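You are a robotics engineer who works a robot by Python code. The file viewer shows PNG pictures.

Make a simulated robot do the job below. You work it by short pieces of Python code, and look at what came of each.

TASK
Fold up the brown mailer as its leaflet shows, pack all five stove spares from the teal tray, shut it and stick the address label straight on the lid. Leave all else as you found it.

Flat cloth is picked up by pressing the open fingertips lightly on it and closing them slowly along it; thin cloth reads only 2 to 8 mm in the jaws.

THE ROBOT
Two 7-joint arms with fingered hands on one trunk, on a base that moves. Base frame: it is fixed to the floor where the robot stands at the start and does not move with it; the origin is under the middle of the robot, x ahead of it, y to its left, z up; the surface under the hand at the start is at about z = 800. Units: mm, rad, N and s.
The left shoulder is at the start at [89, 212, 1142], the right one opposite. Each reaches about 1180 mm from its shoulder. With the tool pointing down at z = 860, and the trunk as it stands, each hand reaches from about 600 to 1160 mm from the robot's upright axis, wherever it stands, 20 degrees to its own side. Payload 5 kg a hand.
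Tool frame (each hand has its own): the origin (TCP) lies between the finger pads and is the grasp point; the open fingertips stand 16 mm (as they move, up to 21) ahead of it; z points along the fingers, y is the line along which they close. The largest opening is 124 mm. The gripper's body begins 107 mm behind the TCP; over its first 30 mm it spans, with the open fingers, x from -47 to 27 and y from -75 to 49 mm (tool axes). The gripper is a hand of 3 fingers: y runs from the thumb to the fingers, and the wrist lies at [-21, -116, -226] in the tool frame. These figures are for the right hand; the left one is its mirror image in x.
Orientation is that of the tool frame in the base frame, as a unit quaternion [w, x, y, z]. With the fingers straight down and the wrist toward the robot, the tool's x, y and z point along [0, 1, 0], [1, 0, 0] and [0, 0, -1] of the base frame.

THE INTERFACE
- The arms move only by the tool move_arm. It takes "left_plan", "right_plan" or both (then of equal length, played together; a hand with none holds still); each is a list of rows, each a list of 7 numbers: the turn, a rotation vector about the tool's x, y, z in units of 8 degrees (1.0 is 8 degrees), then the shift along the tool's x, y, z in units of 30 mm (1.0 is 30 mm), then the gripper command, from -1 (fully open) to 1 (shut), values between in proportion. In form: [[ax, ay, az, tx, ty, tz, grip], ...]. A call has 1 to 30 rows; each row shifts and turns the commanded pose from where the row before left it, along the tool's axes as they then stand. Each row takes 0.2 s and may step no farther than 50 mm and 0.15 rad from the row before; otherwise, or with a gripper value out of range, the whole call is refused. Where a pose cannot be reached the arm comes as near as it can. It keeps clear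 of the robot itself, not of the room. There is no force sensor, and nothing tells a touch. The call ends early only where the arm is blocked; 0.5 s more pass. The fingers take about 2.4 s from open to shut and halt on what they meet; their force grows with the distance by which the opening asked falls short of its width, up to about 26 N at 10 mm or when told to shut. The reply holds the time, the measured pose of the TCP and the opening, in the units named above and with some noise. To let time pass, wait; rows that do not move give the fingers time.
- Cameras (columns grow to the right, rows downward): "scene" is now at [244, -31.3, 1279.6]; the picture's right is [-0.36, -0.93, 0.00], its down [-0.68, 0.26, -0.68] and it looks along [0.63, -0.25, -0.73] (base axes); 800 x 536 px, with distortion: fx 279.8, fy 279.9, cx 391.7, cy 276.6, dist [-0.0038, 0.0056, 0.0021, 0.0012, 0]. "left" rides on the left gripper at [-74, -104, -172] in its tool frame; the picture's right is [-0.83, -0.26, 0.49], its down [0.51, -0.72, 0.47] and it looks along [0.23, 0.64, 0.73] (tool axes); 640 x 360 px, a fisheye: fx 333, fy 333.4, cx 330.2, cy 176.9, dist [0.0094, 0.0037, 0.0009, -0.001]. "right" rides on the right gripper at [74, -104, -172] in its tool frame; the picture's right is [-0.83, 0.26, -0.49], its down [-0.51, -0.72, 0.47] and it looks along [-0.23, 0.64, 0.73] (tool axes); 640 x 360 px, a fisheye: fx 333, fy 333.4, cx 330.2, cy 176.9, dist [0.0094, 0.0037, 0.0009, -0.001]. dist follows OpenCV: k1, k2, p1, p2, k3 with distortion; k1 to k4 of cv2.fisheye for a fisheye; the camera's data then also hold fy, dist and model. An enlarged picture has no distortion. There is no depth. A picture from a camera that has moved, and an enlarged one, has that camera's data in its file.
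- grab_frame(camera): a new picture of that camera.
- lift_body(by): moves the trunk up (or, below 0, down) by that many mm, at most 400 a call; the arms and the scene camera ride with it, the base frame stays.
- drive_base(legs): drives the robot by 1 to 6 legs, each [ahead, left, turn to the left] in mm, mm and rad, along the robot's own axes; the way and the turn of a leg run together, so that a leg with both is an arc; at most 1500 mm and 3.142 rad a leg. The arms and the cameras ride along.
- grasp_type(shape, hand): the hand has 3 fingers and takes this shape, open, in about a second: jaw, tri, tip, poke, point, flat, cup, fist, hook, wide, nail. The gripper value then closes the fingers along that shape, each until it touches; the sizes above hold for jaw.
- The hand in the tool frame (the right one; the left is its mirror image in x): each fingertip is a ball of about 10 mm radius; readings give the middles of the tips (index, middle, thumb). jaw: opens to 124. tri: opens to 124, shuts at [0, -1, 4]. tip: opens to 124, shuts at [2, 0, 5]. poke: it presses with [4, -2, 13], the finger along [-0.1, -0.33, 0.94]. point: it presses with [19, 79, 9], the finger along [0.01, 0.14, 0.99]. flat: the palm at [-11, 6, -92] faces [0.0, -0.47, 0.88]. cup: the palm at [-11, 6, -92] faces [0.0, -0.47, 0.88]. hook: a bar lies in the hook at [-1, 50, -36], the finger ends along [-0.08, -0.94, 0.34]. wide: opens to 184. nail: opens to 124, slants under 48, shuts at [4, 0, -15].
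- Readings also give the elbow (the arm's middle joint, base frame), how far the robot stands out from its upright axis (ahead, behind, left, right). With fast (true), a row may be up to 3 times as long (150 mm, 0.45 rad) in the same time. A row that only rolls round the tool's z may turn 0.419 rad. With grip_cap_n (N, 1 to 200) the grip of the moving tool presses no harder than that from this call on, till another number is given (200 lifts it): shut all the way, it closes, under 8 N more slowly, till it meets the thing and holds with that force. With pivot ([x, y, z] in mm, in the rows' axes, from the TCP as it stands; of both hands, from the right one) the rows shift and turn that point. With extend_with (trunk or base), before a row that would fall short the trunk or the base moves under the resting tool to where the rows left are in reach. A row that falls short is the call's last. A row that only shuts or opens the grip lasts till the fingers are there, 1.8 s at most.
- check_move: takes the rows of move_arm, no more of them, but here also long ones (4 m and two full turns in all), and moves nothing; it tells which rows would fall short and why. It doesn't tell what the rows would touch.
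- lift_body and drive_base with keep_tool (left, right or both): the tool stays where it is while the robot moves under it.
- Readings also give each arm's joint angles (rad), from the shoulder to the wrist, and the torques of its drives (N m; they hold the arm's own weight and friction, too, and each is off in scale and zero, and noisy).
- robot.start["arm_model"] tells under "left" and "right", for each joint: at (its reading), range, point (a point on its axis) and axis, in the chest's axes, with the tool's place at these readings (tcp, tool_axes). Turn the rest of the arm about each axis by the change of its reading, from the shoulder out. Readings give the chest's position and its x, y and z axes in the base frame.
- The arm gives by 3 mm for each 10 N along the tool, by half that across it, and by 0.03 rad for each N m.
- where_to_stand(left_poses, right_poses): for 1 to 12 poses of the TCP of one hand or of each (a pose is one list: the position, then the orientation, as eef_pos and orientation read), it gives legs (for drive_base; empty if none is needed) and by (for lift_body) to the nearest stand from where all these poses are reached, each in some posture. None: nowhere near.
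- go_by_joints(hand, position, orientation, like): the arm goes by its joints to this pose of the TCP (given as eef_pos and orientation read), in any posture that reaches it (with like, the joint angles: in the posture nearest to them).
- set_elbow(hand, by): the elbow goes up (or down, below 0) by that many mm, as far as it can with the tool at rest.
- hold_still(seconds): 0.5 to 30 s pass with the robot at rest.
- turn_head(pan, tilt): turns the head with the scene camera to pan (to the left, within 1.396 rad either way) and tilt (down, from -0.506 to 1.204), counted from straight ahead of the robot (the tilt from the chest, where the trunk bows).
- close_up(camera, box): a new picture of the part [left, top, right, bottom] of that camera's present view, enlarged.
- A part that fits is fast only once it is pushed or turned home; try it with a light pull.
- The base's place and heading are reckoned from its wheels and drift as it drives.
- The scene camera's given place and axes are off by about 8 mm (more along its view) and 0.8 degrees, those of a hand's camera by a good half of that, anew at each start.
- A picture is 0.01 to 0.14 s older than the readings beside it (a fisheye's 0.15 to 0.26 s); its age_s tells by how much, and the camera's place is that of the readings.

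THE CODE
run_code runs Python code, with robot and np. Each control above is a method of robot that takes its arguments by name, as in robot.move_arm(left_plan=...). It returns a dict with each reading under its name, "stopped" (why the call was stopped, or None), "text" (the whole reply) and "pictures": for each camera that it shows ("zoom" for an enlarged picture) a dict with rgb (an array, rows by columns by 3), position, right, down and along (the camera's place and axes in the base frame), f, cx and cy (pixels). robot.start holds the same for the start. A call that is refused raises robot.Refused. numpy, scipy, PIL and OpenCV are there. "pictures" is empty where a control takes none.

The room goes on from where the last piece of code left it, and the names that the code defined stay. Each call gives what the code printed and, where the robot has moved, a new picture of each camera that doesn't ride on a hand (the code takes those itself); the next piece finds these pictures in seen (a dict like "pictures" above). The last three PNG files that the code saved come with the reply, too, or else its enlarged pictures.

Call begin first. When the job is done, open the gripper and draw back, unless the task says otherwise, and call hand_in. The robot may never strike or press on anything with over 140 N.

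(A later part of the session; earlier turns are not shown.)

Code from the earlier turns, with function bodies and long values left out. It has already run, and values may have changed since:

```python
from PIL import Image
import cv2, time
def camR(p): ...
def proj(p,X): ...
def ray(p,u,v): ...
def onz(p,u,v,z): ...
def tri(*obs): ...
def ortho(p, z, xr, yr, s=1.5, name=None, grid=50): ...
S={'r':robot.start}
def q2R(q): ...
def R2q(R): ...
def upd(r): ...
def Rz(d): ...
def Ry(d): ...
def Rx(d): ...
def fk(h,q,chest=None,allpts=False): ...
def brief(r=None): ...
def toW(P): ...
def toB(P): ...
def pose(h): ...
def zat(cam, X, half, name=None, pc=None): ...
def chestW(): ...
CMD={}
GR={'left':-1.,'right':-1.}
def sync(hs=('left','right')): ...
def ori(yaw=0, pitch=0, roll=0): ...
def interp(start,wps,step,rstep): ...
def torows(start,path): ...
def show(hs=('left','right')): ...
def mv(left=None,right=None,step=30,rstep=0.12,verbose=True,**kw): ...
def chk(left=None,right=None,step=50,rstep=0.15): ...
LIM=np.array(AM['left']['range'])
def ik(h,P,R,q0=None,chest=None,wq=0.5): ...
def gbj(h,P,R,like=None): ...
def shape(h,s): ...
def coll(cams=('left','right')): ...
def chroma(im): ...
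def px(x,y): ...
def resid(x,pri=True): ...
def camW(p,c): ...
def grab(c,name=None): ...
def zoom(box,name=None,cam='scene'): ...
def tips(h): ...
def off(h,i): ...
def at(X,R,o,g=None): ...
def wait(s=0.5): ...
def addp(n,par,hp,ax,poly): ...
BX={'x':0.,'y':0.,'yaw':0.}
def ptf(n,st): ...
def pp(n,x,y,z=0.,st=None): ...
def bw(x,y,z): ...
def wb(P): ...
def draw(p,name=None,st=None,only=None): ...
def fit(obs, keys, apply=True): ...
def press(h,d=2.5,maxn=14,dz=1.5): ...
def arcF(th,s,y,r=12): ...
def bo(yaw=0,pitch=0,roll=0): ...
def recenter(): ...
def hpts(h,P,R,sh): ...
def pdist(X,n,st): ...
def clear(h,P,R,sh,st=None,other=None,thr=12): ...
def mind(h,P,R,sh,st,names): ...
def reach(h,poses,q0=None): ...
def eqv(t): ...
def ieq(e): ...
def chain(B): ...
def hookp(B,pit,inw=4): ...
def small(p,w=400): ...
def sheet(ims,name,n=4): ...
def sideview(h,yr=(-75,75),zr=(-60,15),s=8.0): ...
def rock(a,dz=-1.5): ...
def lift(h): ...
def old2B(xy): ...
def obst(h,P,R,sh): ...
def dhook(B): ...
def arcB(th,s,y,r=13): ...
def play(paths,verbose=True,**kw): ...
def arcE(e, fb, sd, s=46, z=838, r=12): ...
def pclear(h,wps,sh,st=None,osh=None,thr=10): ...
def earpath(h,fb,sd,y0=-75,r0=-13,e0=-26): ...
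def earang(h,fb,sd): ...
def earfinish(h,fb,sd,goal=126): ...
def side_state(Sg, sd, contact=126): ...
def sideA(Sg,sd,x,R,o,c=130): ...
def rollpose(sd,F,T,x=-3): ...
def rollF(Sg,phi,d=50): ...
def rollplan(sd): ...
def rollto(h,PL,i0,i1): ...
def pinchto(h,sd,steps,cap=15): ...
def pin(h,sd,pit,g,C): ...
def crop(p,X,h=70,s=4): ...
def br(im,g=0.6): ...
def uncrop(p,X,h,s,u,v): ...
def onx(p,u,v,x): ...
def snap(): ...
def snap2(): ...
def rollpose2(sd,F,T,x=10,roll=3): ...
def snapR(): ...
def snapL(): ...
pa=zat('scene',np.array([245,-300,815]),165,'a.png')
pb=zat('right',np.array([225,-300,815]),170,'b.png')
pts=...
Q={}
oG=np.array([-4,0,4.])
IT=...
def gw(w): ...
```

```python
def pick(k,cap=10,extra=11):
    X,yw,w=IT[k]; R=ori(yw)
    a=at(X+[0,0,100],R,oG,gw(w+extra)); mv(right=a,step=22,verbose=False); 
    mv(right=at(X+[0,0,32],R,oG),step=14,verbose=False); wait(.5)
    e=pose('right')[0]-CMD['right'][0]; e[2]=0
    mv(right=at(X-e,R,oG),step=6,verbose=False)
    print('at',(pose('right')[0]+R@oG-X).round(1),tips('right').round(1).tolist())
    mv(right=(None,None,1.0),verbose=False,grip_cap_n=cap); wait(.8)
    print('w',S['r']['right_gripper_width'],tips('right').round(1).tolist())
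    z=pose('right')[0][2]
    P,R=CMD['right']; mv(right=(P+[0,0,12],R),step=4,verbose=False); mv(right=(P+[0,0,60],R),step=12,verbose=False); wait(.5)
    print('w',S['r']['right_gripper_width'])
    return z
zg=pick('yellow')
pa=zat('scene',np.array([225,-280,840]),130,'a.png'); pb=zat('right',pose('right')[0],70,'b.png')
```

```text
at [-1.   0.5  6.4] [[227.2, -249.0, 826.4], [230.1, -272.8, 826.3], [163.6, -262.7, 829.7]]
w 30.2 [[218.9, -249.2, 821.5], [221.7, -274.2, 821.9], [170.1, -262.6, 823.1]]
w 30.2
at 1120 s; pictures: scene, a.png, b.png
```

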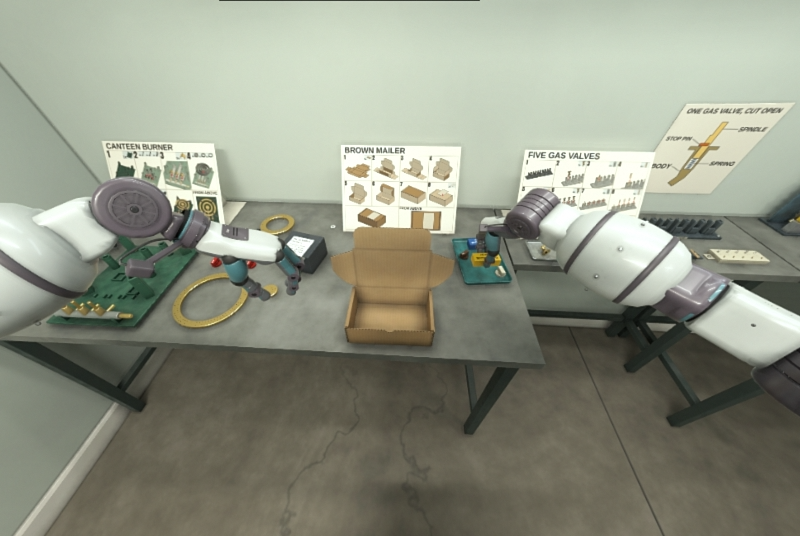

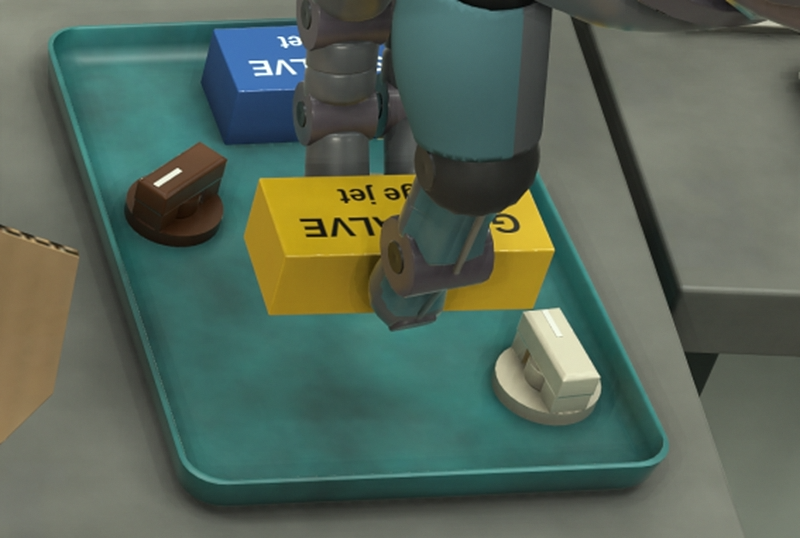

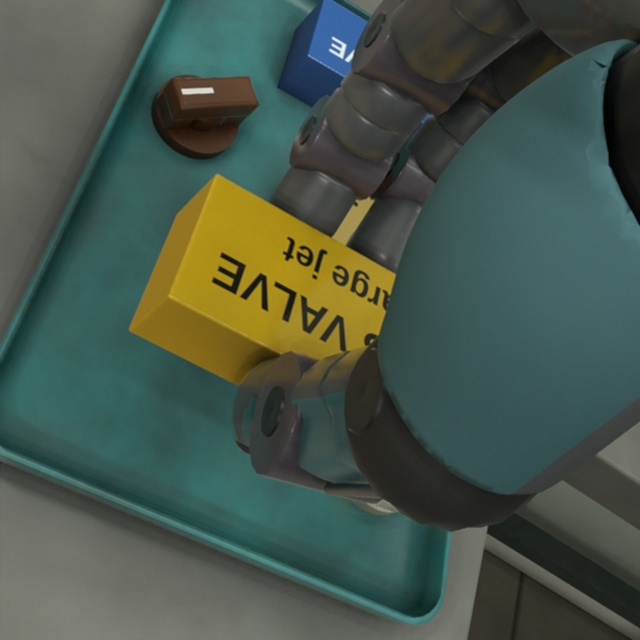

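```python
def place(k,X,yw,pit=0,rol=-2,zg=825,extra=9,via=True):
    w=IT[k][2]; R=ori(yw+BX['yaw'],pit,rol)
    P,R0_=CMD['right']; y0=IT[k][1]
    zt=zg-4+0.3+X[2]
    ws=[(np.array([P[0],min(P[1],-250),935.]),R0_,None),(np.array([90,-275,940.]),ori(y0+(yw-y0)*0.4),None),(np.array([-25,-210,940.]),ori(y0+(yw-y0)*0.75),None),at(bw(X[0]-10,X[1]-10,925),R,oG),at(bw(X[0],X[1],zt+35),R,oG)]
    pclear('right',ws,gw(w),osh=GR['left'],thr=14)
    mv(right=ws[:4],step=20,verbose=False); mv(right=ws[4],step=10,verbose=False); wait(.5)
    e=pose('right')[0]-CMD['right'][0]; print('err',e.round(1),'w',S['r']['right_gripper_width'])
    mv(right=at(bw(X[0],X[1],zt+8)-e,R,oG),step=7,verbose=False)
    mv(right=at(bw(X[0],X[1],zt)-e,R,oG),step=2,verbose=False); wait(.5)
    print('down',wb(pose('right')[0]+R@oG).round(1),'want',zt,'w',S['r']['right_gripper_width'])
    mv(right=(None,None,gw(w+extra)),verbose=False); wait(.6)
    P,R=CMD['right']; mv(right=(P+[0,0,25],R),step=5,verbose=False); mv(right=(P+[-10,-5,115],R),step=15,verbose=False)
print(zg)
place('yellow',(8,22,0),90,zg=zg)
mv(right=(np.array([-25,-210,960.]),ori(60),None),step=22,verbose=False); wait(.5)
pa=zat('scene',np.array([20,0,850]),150); draw(pa,'a.png',only=['base','F','B'])
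```

```text
826.4
table/i2:46@[ -1.  28. 862.] | tray/i2:48@[ 196. -262.  898.] | other:m0/m0:123@[-10.  18. 929.]
err [0.3 0.9 0. ] w 29.8
down [  8.3  21.8 824.3] want 822.6999999999999 w 31.5
at 1140 s; pictures: scene, a.png
```

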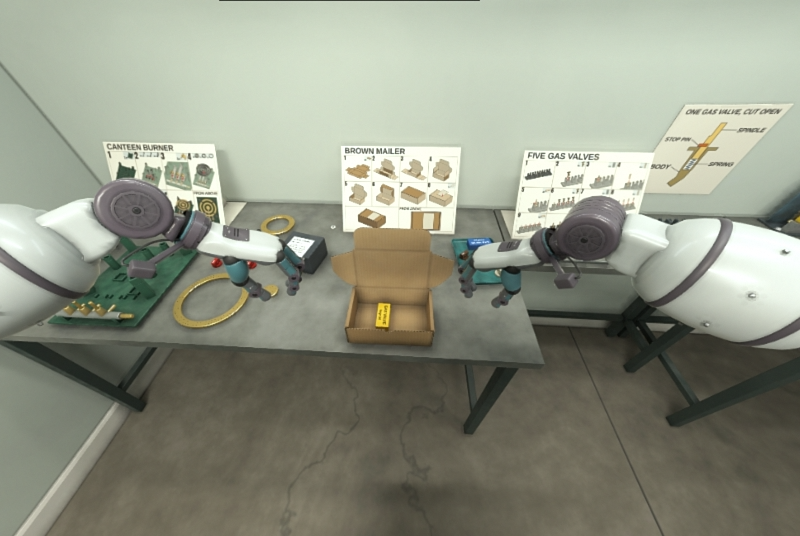

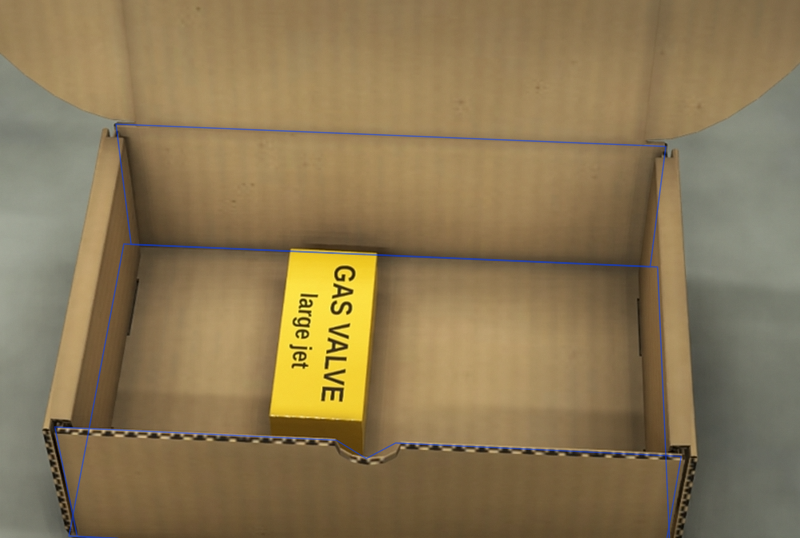

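```python
mv(right=(np.array([100,-285,950.]),ori(30),None),step=22,verbose=False)
zg=pick('blue'); print(zg)
pa=zat('scene',np.array([275,-280,840]),130,'a.png'); pb=zat('right',pose('right')[0],90,'b.png')
```

```text
at [0.7 1.7 5.9] [[373.7, -260.4, 825.9], [378.7, -284.7, 825.6], [313.5, -279.2, 827.1]]
w 30.7 [[369.1, -260.7, 821.5], [372.0, -285.8, 822.8], [321.3, -278.5, 824.4]]
w 30.7
826.9
at 1153 s; pictures: scene, a.png, b.png
```

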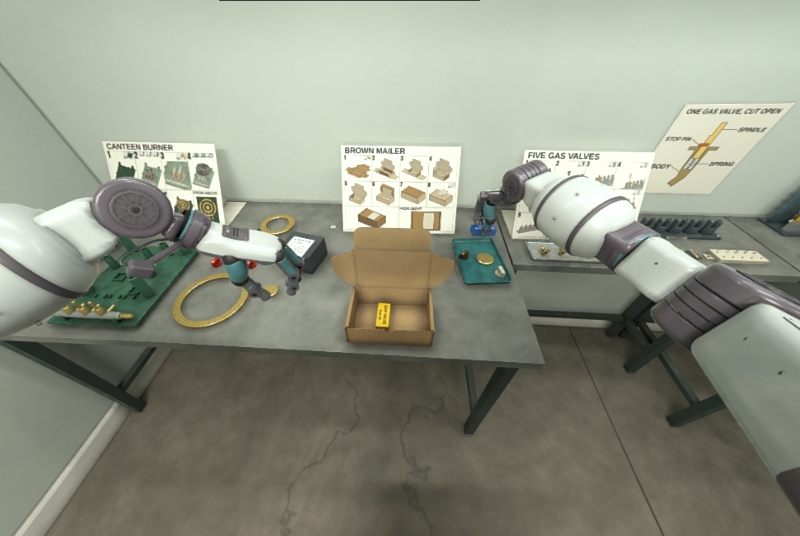

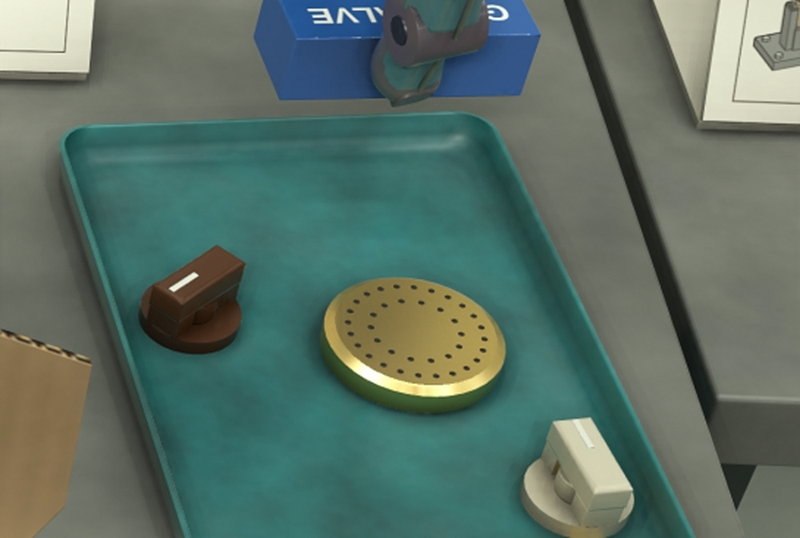

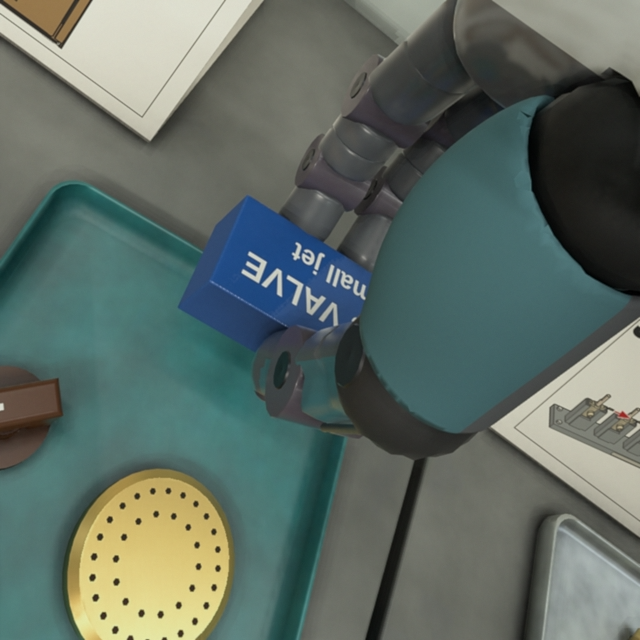

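```python
place('blue',(8,-35,0),90,zg=zg,extra=7)
mv(right=[(np.array([-25,-210,950.]),ori(60),None),(np.array([100,-285,950.]),ori(45),None)],step=22,verbose=False); wait(.5)
pa=zat('scene',np.array([20,0,850]),150); draw(pa,'a.png',only=['base','F','B'])
X,yw,w=IT['brown']
mv(right=at(X+[0,0,60],ori(yw),oG,gw(w+12)),step=22,verbose=False); wait(.5)
pb=zat('right',X,45); pc=zat('scene',X,45)
def mark(p,Xs,name=None):
    im=p['rgb'].copy()
    for X in Xs:
        u,v=proj(p,np.array(X,float)); cv2.drawMarker(im,(int(round(u)),int(round(v))),(255,0,0),cv2.MARKER_CROSS,14,1)
    if name: Image.fromarray(im).save(name)
    return im
def barpts(k,z=824.5):
    X,yw,w=IT[k]; return [np.array([X[0],X[1],z])+Rz(yw)@np.array([a*5.75,b*15,0]) for a in(-1,1) for b in(-1,1)]
sheet([mark(pb,barpts('brown')),mark(pc,barpts('brown'))],'b.png',2)
```

```text
table/i2:47@[  1. -29. 862.] | tray/i2:47@[ 345. -274.  897.] | other:m0/m0:175@[ -9. -39. 929.]
err [ 1.1 -0.7  1.5] w 29.6
down [  7.6 -34.7 827.6] want 823.1999999999999 w 29.4
at 1179 s; pictures: scene, a.png, b.png
```

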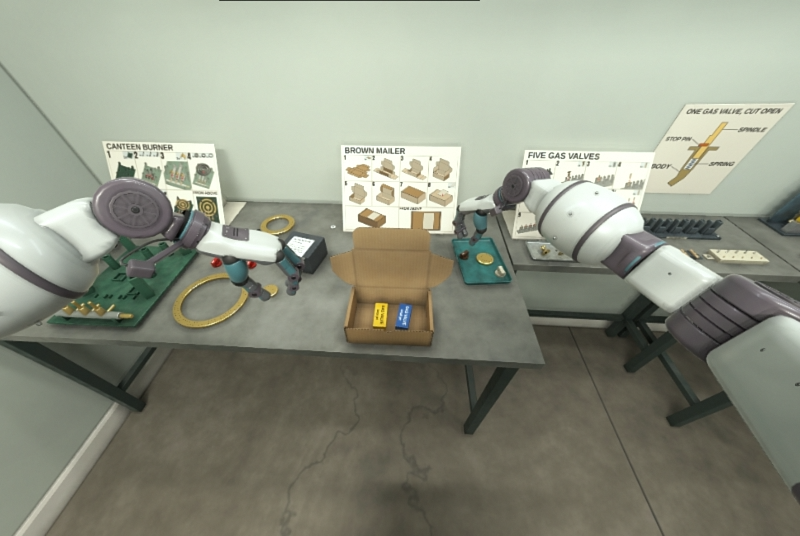

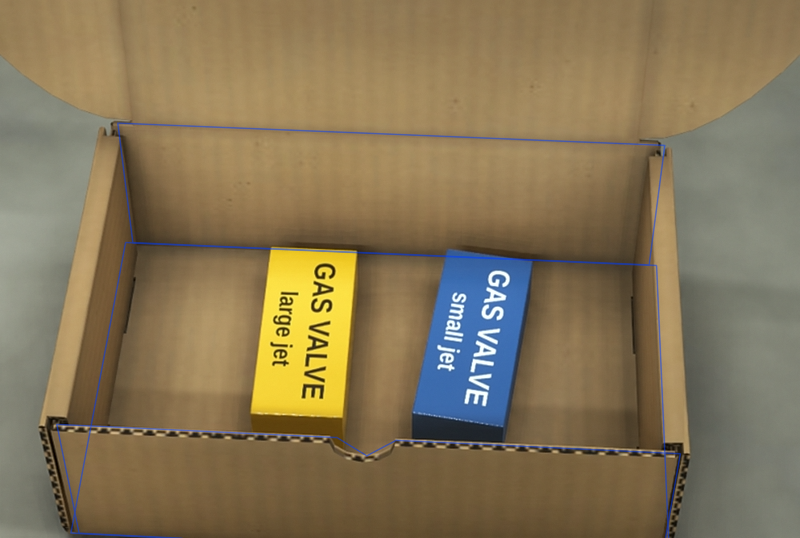

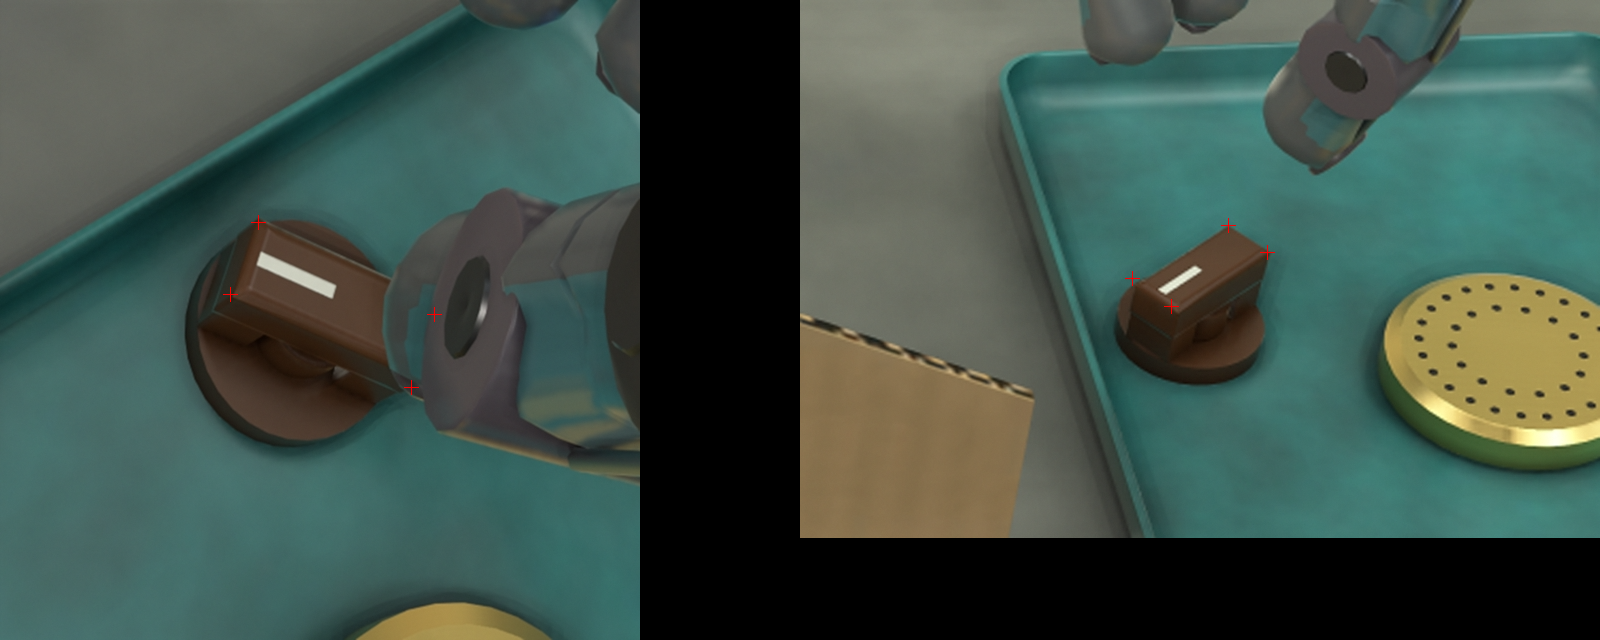

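```python
fit([(pa,673,453,'F',-136,-105.5),(pa,54,426,'F',-136,105.5),(pa,661,143,'B',136,-105.5),(pa,113,122,'B',136,105.5),(pa,70,532,'base',-67.5,105.5)],['x','y','yaw','F','B'])
for n,q in (('Y',((272,246),(357,249),(347,416),(251,412))),('B',((447,249),(533,260),(505,428),(414,412)))):
    print(n,[wb(onz(pa,u,v,827)).round(1)[:2].tolist() for u,v in q])
zg=pick('brown',cap=8,extra=11); print(zg)
pa=zat('scene',np.array([275,-250,850]),100,'a.png'); pb=zat('right',pose('right')[0],60,'b.png')
```

```text
{'x': -4.0, 'y': 8.1, 'yaw': 1.2, 'F': 90.9, 'B': 85.8} res [0.52 1.21 0.64 0.22 1.32]
Y [[48.9, 43.2], [49.3, 9.7], [-28.5, 8.1], [-28.7, 43.4]]
B [[51.2, -25.6], [47.6, -59.4], [-30.5, -49.8], [-25.4, -16.4]]
at [-1.2 -0.5  5.9] [[292.8, -198.4, 827.3], [308.4, -216.6, 826.3], [265.9, -233.0, 827.7]]
w 5.2 [[287.7, -202.5, 828.0], [302.8, -222.0, 827.3], [271.9, -226.6, 827.5]]
w 0.0
832.1
at 1188 s; pictures: scene, a.png, b.png
```

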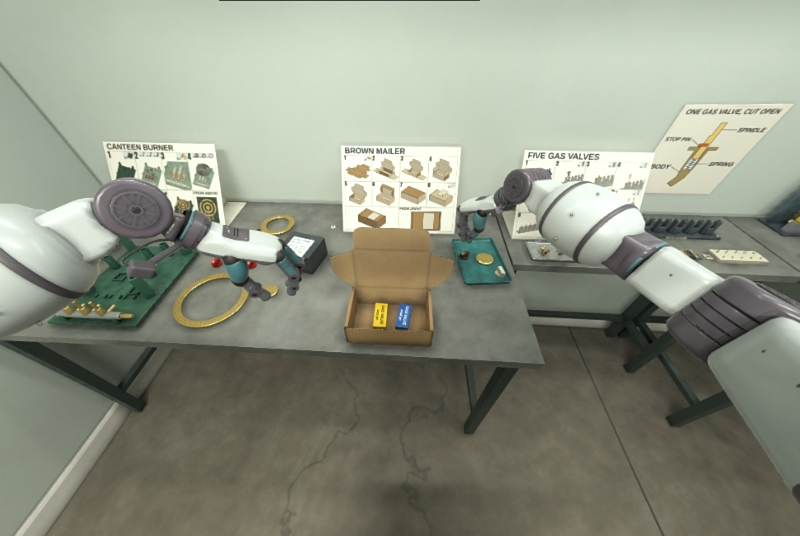

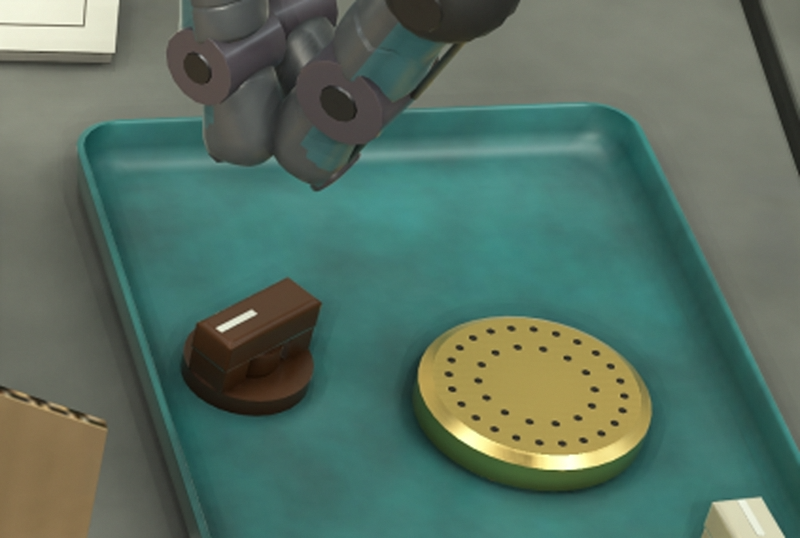

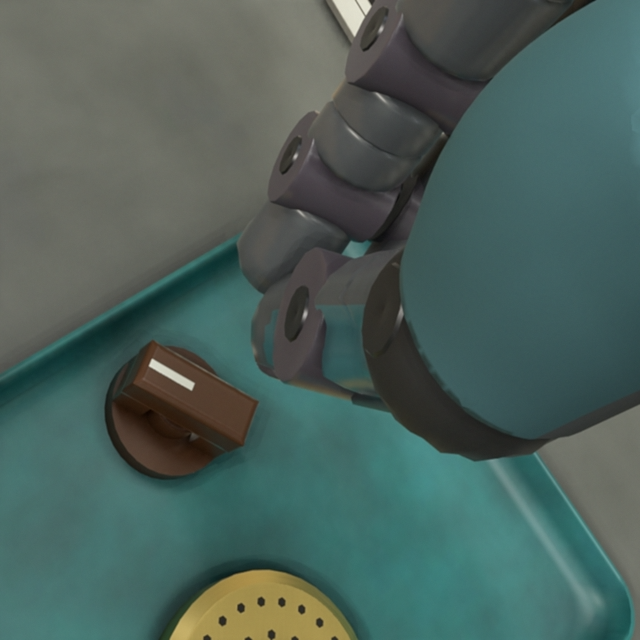

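```python
cs=[tri((pa,196,322),(pb,155,342)),tri((pa,230,348),(pb,136,380)),tri((pa,321,302),(pb,241,446)),tri((pa,289,278),(pb,258,402))]
for c in cs: print(c[0].round(1),c[1])
C=np.mean([c[0] for c in cs],0); d=(cs[2][0]+cs[3][0]-cs[0][0]-cs[1][0]); print(C,np.degrees(np.arctan2(d[1],d[0]))+90)
mv(right=(None,None,0.0),verbose=False,grip_cap_n=200)
shape('right','tip'); mv(right=(None,None,gw(24)),verbose=False); wait(.6)
print([off('right',i) for i in range(3)],S['r']['right_gripper_width'])
```

```text
[ 283.6 -206.7  822.1] [0.5 0.5]
[ 274.1 -213.6  822.8] [1. 1.]
[ 292.5 -238.1  822.9] [0.5 0.5]
[ 302.4 -231.1  822.1] [0.9 0.9]
[ 288.14 -222.36  822.46] 37.32014636277488
right tip [[0.3, 71.4, 3.1], [-13.5, -3.9, -54.3], [0.0, -71.4, 1.9]] 117.9 None
[array([ 1.6, 21.7,  4.7]), array([-13.4,  -3.5, -55.8]), array([  0.7, -22.6,   3.6])] 22.1
at 1194 s; pictures: scene
```

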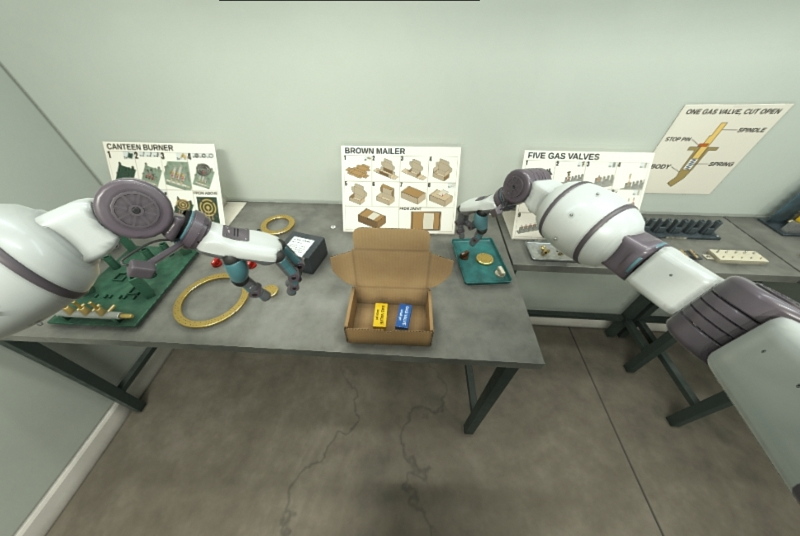

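```python
oG=np.array([1,0,4.])
IT['brown']=(np.array([288.3,-222.6,818.3]),37.5,11.5)
def pick(k,cap=10,extra=11,hi=100):
    X,yw,w=IT[k]; R=ori(yw)
    a=at(X+[0,0,hi],R,oG,gw(w+extra)); mv(right=a,step=22,verbose=False); 
    mv(right=at(X+[0,0,28],R,oG),step=14,verbose=False); wait(.5)
    e=pose('right')[0]-CMD['right'][0]
    mv(right=at(X-e,R,oG),step=5,verbose=False); wait(.5)
    d=pose('right')[0]+R@oG-X
    print('at',d.round(1),tips('right').round(1).tolist())
    if d[2]>3: print('too high'); return None
    mv(right=(None,None,1.0),verbose=False,grip_cap_n=cap); wait(.8)
    print('w',S['r']['right_gripper_width'],tips('right').round(1).tolist())
    z=pose('right')[0][2]
    P,R=CMD['right']; mv(right=(P+[0,0,12],R),step=4,verbose=False); mv(right=(P+[0,0,60],R),step=12,verbose=False); wait(.5)
    print('w',S['r']['right_gripper_width'])
    return z
zg=pick('brown',cap=8,extra=11,hi=60); print(zg)
pa=zat('scene',np.array([275,-250,850]),100,'a.png'); pb=zat('right',pose('right')[0],60,'b.png')
```

```text
at [-2.6 -0.7  0.6] [[302.0, -209.4, 817.9], [291.7, -237.0, 878.7], [268.0, -237.3, 819.3]]
w 9.6 [[295.4, -212.6, 819.0], [290.5, -236.8, 894.4], [273.9, -233.8, 819.9]]
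w 9.6
823.0
at 1203 s; pictures: scene, a.png, b.png
```

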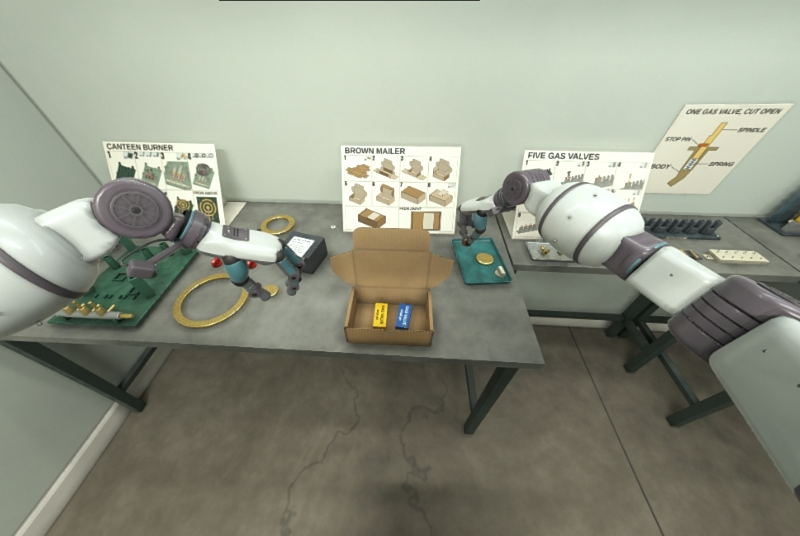

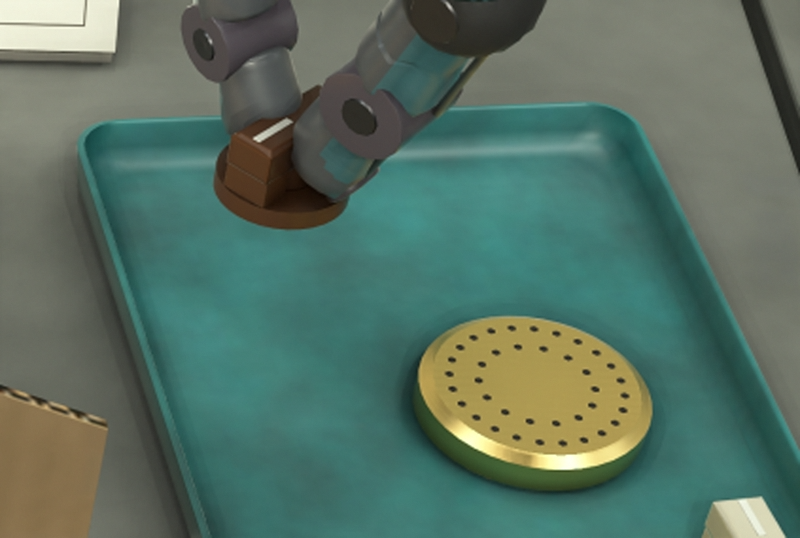

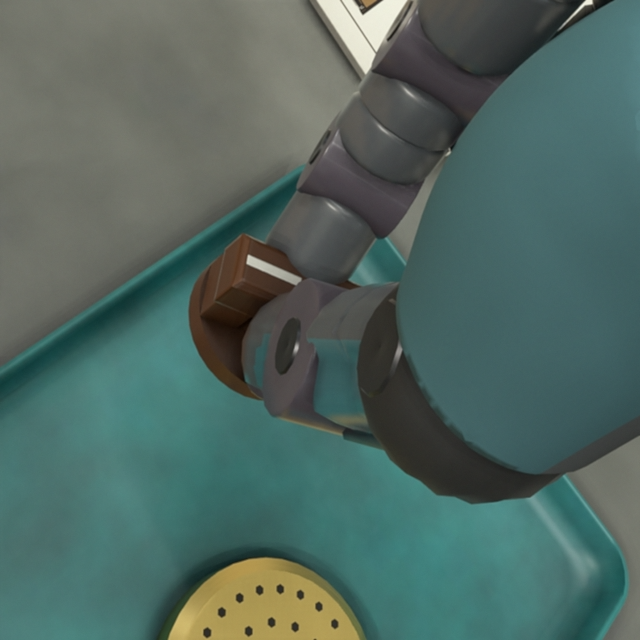

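```python
for X,yw,pit,rol in (((0,68,819),5,0,7),((0,66,819),0,0,6),((-3,-76,819),8,0,-4),((-3,-76,819),0,0,0)):
    a=at(bw(*X),ori(yw+BX['yaw'],pit,rol),oG,gw(20)); print(X,yw,pit,rol,clear('right',a[0],a[1],'tip',other=(CMD['left'][0],CMD['left'][1],GR['left']),thr=12)); reach('right',[a],S['r']['right_joint angles'])
def place(k,X,yw,pit=0,rol=-2,zg=825,extra=9,sh=None):
    w=IT[k][2]; R=ori(yw+BX['yaw'],pit,rol)
    P,R0_=CMD['right']; y0=IT[k][1]
    zt=zg-4+0.3+X[2]
    ws=[(np.array([P[0],min(P[1],-255),935.]),R0_,None),(np.array([90,-280,940.]),ori(y0+(yw-y0)*0.4),None),(np.array([-35,-230,940.]),ori(y0+(yw-y0)*0.75),None),at(bw(X[0]-12,X[1]*0.9,925),R,oG),at(bw(X[0],X[1],zt+35),R,oG)]
    m=pclear('right',ws,sh or gw(w),osh=GR['left'],thr=14)
    if m<0: return
    mv(right=ws[:4],step=20,verbose=False); mv(right=ws[4],step=10,verbose=False); wait(.5)
    e=pose('right')[0]-CMD['right'][0]; print('err',e.round(1),'w',S['r']['right_gripper_width'])
    mv(right=at(bw(X[0],X[1],zt+8)-e,R,oG),step=7,verbose=False)
    mv(right=at(bw(X[0],X[1],zt)-e,R,oG),step=2,verbose=False); wait(.5)
    print('down',wb(pose('right')[0]+R@oG).round(1),'want',zt,'w',S['r']['right_gripper_width'])
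    mv(right=(None,None,gw(w+extra)),verbose=False); wait(.6)
    P,R=CMD['right']; mv(right=(P+[0,0,25],R),step=5,verbose=False); mv(right=(P+[-10,-0.1*X[1],115],R),step=15,verbose=False)
    return True
ok=place('brown',(0,66,0.6),2,0,6,zg=zg,extra=8,sh='tip')
if ok:
    mv(right=[(np.array([-35,-230,950.]),ori(40),None),(np.array([100,-300,950.]),ori(70),None)],step=22,verbose=False); wait(.5)
pa=zat('scene',np.array([20,0,850]),150); draw(pa,'a.png',only=['base','F','B'])
```

```text
(0, 68, 819) 5 0 7 F/t1:-14 F/t2:-14 B/i2:-10 B/i1:-8 F/t0:2 B/i0:4 lid/i0:6 lid/i1:6 base/i2:7 base/t2:8 Il/i0:9 Il/i1:9 Ul/i0:9 table/i2:10 Il/i2:11 Ul/i1:11 other:i1/cam:56
[ -5.  75. 823.] e 0.0 [ 1.    0.38 -1.02  1.93  0.22 -1.49  1.11] elb [-276. -384.  933.] wr [-115.   14. 1044.]
(0, 66, 819) 0 0 6 F/t1:-14 F/t2:-14 B/i2:-11 B/i1:-8 F/t0:2 B/i0:3 lid/i0:5 lid/i1:5 base/i2:7 base/t2:8 table/i2:10 other:i1/cam:44
[ -5.  73. 823.] e 0.0 [ 1.    0.36 -1.03  1.93  0.18 -1.56  1.18] elb [-274. -374.  932.] wr [-120.   25. 1045.]
(-3, -76, 819) 8 0 -4 F/t1:-14 F/t2:-11 B/i2:-9 B/i1:-4 F/t0:-1 Ir/m1:3 Ir/m2:3 Ur/m1:3 Ur/m2:3 Ir/t1:5 Ir/t2:5 Ir/m0:6 Ur/m0:6 eBr/m1:6 base/i2:7 B/i0:8 Ur/t1:8 eBr/m0:8 eBr/m2:8 eFr/t1:8 eFr/t2:8 base/t2:9 eFr/m1:9 eFr/m2:9 table/i2:9 Sr/m1:10 Sr/m2:10 Sr/t2:11 lid/i0:11 lid/i1:11 Sr/t1:12 other:i1/cam:169
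[ -5. -69. 823.] e 0.0 [ 1.01  0.63 -1.02  2.06  0.29 -1.5   0.99] elb [-293. -493.  976.] wr [-119.  -93. 1050.]
(-3, -76, 819) 0 0 0 F/t1:-14 F/t2:-11 B/i2:-10 B/i1:-5 Ir/m0:-3 Ir/m1:-3 Ur/m0:-3 Ur/m1:-3 eBr/m0:-2 eBr/m1:-2 Ir/m2:-1 Ur/m2:-1 F/t0:0 Sr/m0:4 Sr/m1:4 eBr/m2:5 B/i0:6 Sr/m2:6 eFr/m1:6 eFr/m2:6 base/i2:7 base/t2:9 lid/i0:9 lid/i1:9 table/i2:10 other:i1/cam:162
[ -5. -69. 823.] e 0.0 [ 0.97  0.61 -0.98  2.06  0.26 -1.54  1.11] elb [-303. -487.  964.] wr [-121.  -93. 1049.]
F/t2:-11@[ -5.  73. 859.] | B/i2:-10@[ -5.  73. 859.] | lid/i2:-7@[ -8.  71. 873.] | Dl/i1:13@[ -5.  73. 859.] | other:i0/cam:40@[ -5.  73. 859.] | table/i2:45@[ -5.  73. 859.] | tray/i2:45@[ 287. -229.  892.]
at 1203 s; pictures: a.png
```

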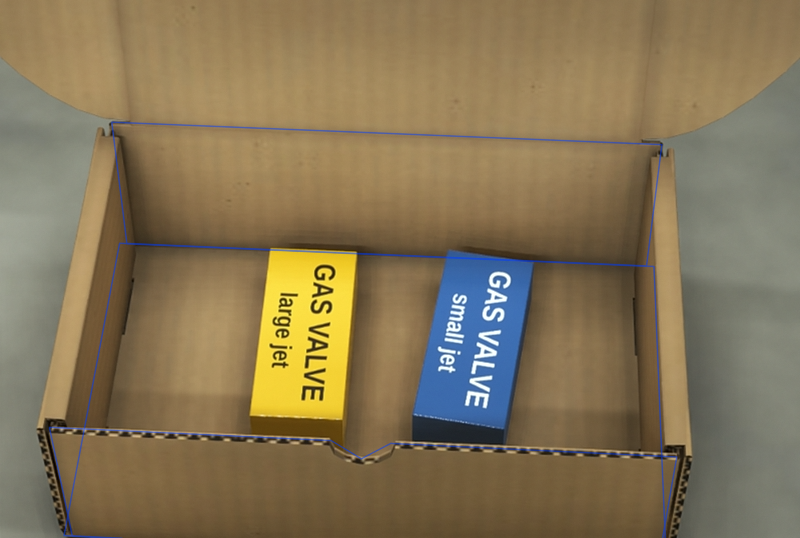

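```python
print(LIM)
mv(left=(np.array([-90,300,1020.]),ori(-65,5,0),0.5),step=22,verbose=False)
for X,yw,pit,rol in (((0,66,819),10,0,7),((-3,66,819),10,3,7),((-3,-76,819),15,0,-4),((-3,-76,819),10,0,-6)):
    a=at(bw(*X),ori(yw+BX['yaw'],pit,rol),oG,gw(20)); print(X,yw,pit,rol,clear('right',a[0],a[1],gw(20),thr=12))
chk(right=[(np.array([90,-280,940.]),ori(25),None),(np.array([-35,-230,940.]),ori(15),None),at(bw(-12,60,925),ori(11,0,7),oG),at(bw(-2,66,819),ori(11,0,7),oG)])
```

```text
[[-1.15  2.97]
 [-0.4   2.57]
 [-2.57  2.57]
 [ 0.03  2.51]
 [-2.86  2.86]
 [-2.01  2.01]
 [-3.    3.  ]]
(0, 66, 819) 10 0 7 base/m2:4 B/m0:6 B/m1:6 Il/i0:6 Il/i1:6 base/i2:6 table/m2:6 Ul/i0:7 base/t2:7 lid/m0:7 lid/m1:7 Il/i2:9 Ul/i1:9
(-3, 66, 819) 10 3 7 base/m2:5 base/t2:6 F/t0:7 F/t1:7 Il/i0:7 Il/i1:7 base/i2:7 table/m2:7 Ul/i0:8 Il/i2:9 Ul/i1:9 B/m0:12 B/m1:12 lid/m0:12 lid/m1:12
(-3, -76, 819) 15 0 -4 Ir/m2:2 eFr/t1:4 eFr/t2:4 Ir/m1:5 base/i2:5 eBr/m2:5 Ir/t1:6 Ir/t2:6 Ur/t1:7 base/m2:7 base/t2:7 table/i2:7 Ir/t0:8 Ur/t0:8 eBr/m1:8 F/t0:9 F/t1:9 Sr/m2:10 eFr/t0:10 B/m0:11 B/m1:11 Ir/m0:11 Ur/m0:11 Ur/m1:11 lid/m0:11 lid/m1:11
(-3, -76, 819) 10 0 -6 Ir/m2:1 Ir/m1:3 base/i2:4 eBr/m2:4 eBr/m1:6 base/t2:7 eFr/t2:7 table/i2:7 base/m2:8 eFr/t1:8 F/t0:9 F/t1:9 Ir/m0:9 Ir/t1:9 Ir/t2:9 Sr/m2:9 Ur/m0:9 Ur/m1:9 B/m0:11 B/m1:11 Sr/m1:11 eBr/m0:11 eFr/m2:11 lid/m0:11 lid/m1:11 Ur/t1:12
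every row is in reach
right fingertips at the last pose, as now bent (base frame): [[568.0, -280.0, 820.0], [562.0, -307.0, 894.0], [548.0, -287.0, 822.0]]
at 1204 s; pictures: scene
```

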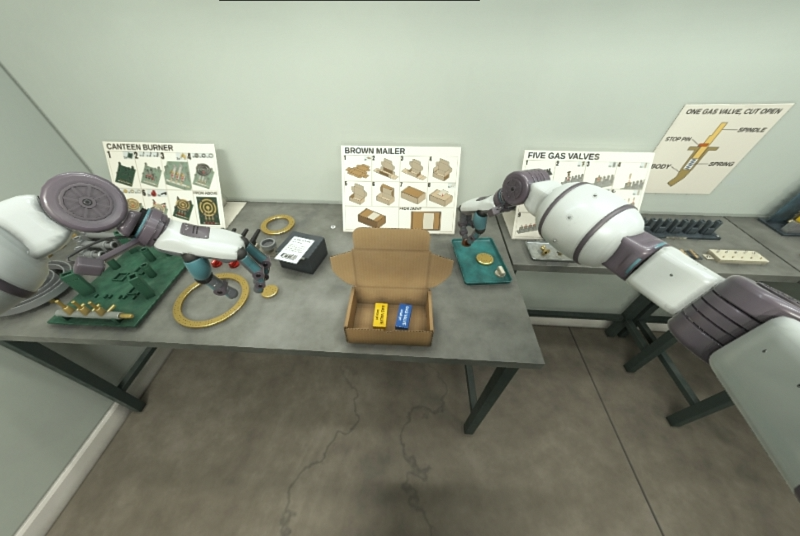

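```python
ok=place('brown',(-2,66,1.2),10,0,6,zg=zg,extra=8)
if ok:
    mv(right=[(np.array([-35,-230,950.]),ori(40),None),(np.array([100,-300,950.]),ori(70),None)],step=22,verbose=False); wait(.5)
pa=zat('scene',np.array([20,0,850]),150); draw(pa,'a.png',only=['base','F','B'])
X,yw,w=IT['white']
mv(right=at(X+[0,0,60],ori(yw),oG,gw(w+12)),step=22); wait(.5)
pb=zat('right',X,45); pc=zat('scene',X,45)
sheet([mark(pb,barpts('white',823)),mark(pc,barpts('white',823))],'b.png',2)
```

```text
Il/i1:10@[ -7.  73. 859.] | Ul/i1:10@[ -7.  73. 859.] | lid/m0:13@[ -7.  73. 859.] | table/m2:43@[ -7.  73. 859.] | tray/i2:43@[ 287. -229.  892.] | other:i0/cam:125@[ -7.  73. 859.]
err [-0.1 -0.5  2.2] w 6.6
down [ -2.3  66.  820.1] want 820.5 w 6.5
R P [ 213.5 -333.   888.8] err [-0.8 -2.9  3.5] aerr [ 0.1  0.1 -0.1] w 22.2 tip elb [-183. -501. 1141.] q [ 1.52  0.68 -1.04  0.88  1.81 -1.54 -1.58]
at 1231 s; pictures: scene, a.png, b.png
```

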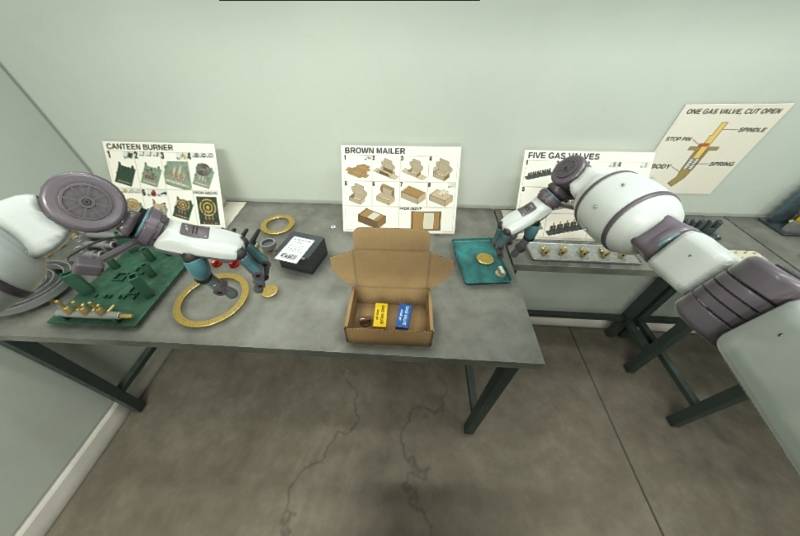

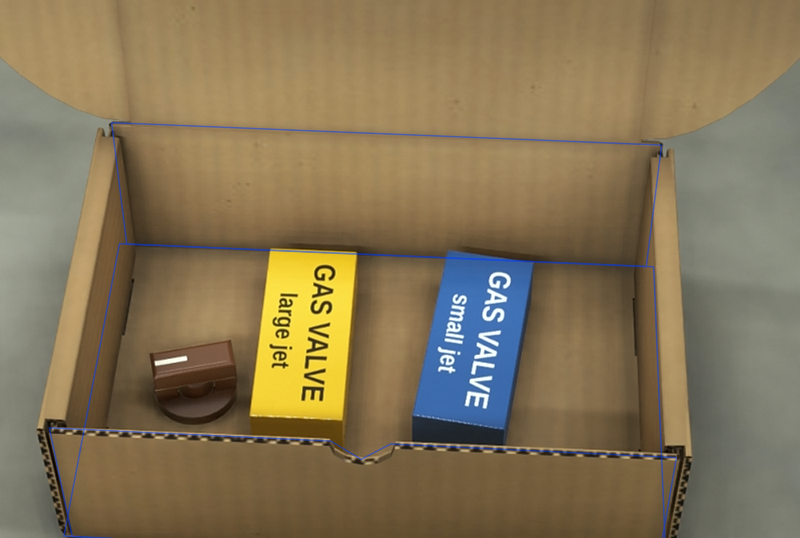

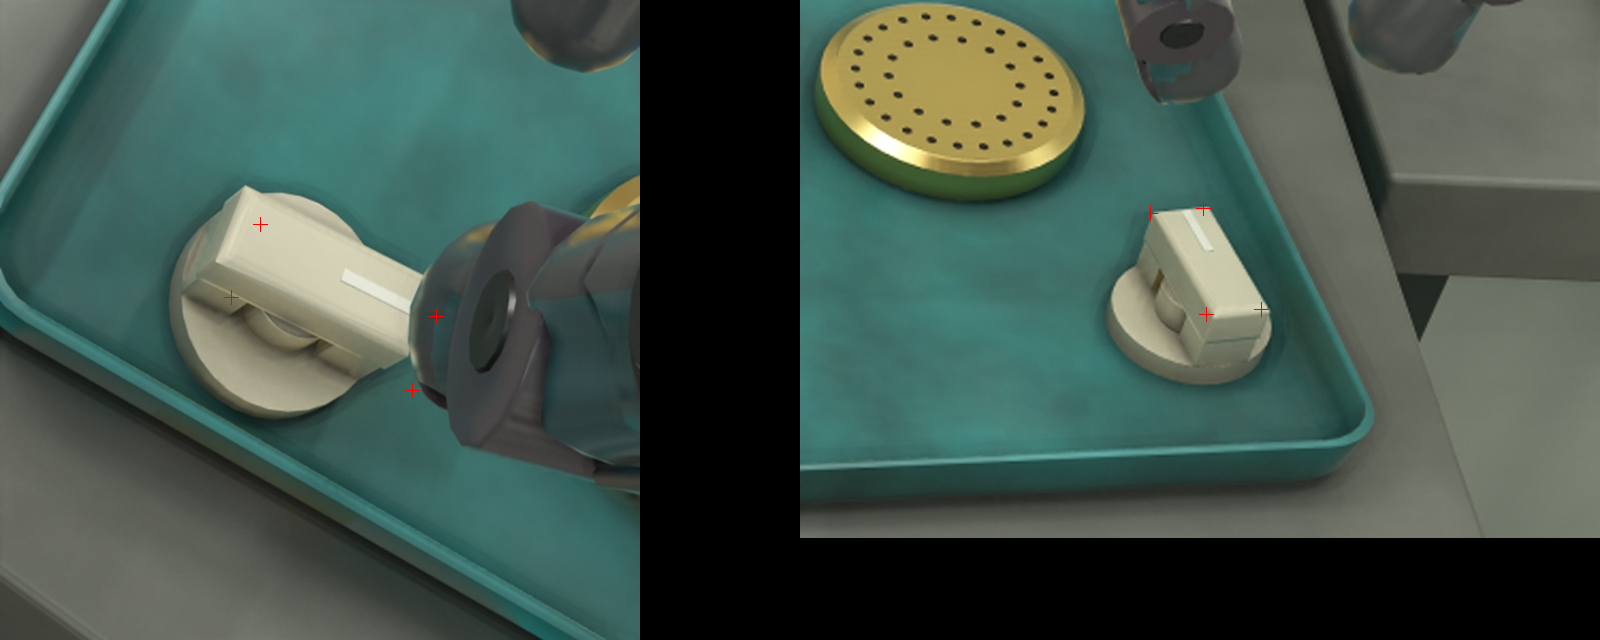

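```python
print(tri((pc,410,317),(pb,247,186)),tri((pc,464,311),(pb,216,265)))
mv(right=at(X+[-5,-12,62],ori(11.5),oG,gw(44)),step=22); wait(1.0)
pb=zat('right',X,45); pc=zat('scene',X,45)
sheet([mark(pb,barpts('white',823)),mark(pc,barpts('white',823))],'b.png',2)
```

```text
(array([ 192.34, -326.35,  827.16]), array([0.1, 0.1])) (array([ 195.3 , -337.98,  826.5 ]), array([0.4, 0.4]))
R P [ 207.5 -345.5  888.9] err [-1.  -2.2  1.6] aerr [ 0.1  0.2 -0.1] w 43.5 tip elb [-277. -616. 1146.] q [ 1.39  0.99 -1.14  1.57  0.96 -0.94  0.52]
at 1236 s; pictures: scene, b.png
```

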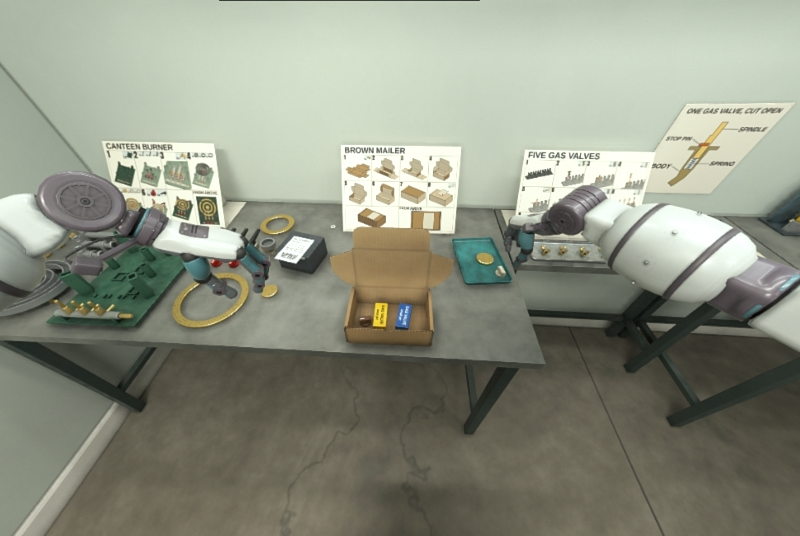

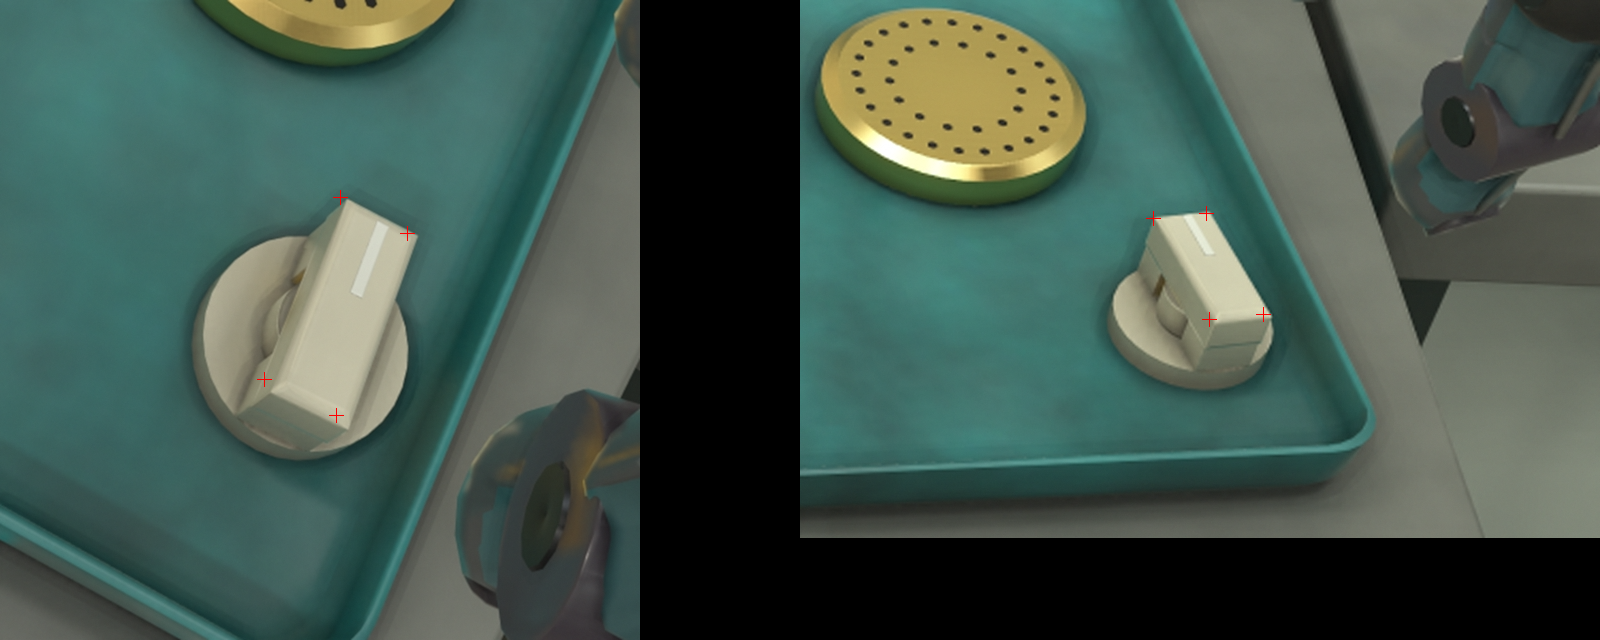

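```python
IT['white']=(np.array([212.3,-331.0,818.5]),11.0,31)
zg=pick('white',cap=8,extra=9,hi=60); print(zg)
pa=zat('scene',np.array([225,-320,850]),100,'a.png'); pb=zat('right',pose('right')[0],60,'b.png')
```

```text
at [-0.7  0.2 -0.1] [[240.6, -325.8, 816.6], [209.6, -346.1, 879.2], [181.5, -337.4, 819.4]]
w 28.0 [[233.7, -325.0, 817.4], [211.6, -343.7, 894.0], [188.7, -335.5, 819.9]]
w 28.0
822.3
at 1247 s; pictures: scene, a.png, b.png
```

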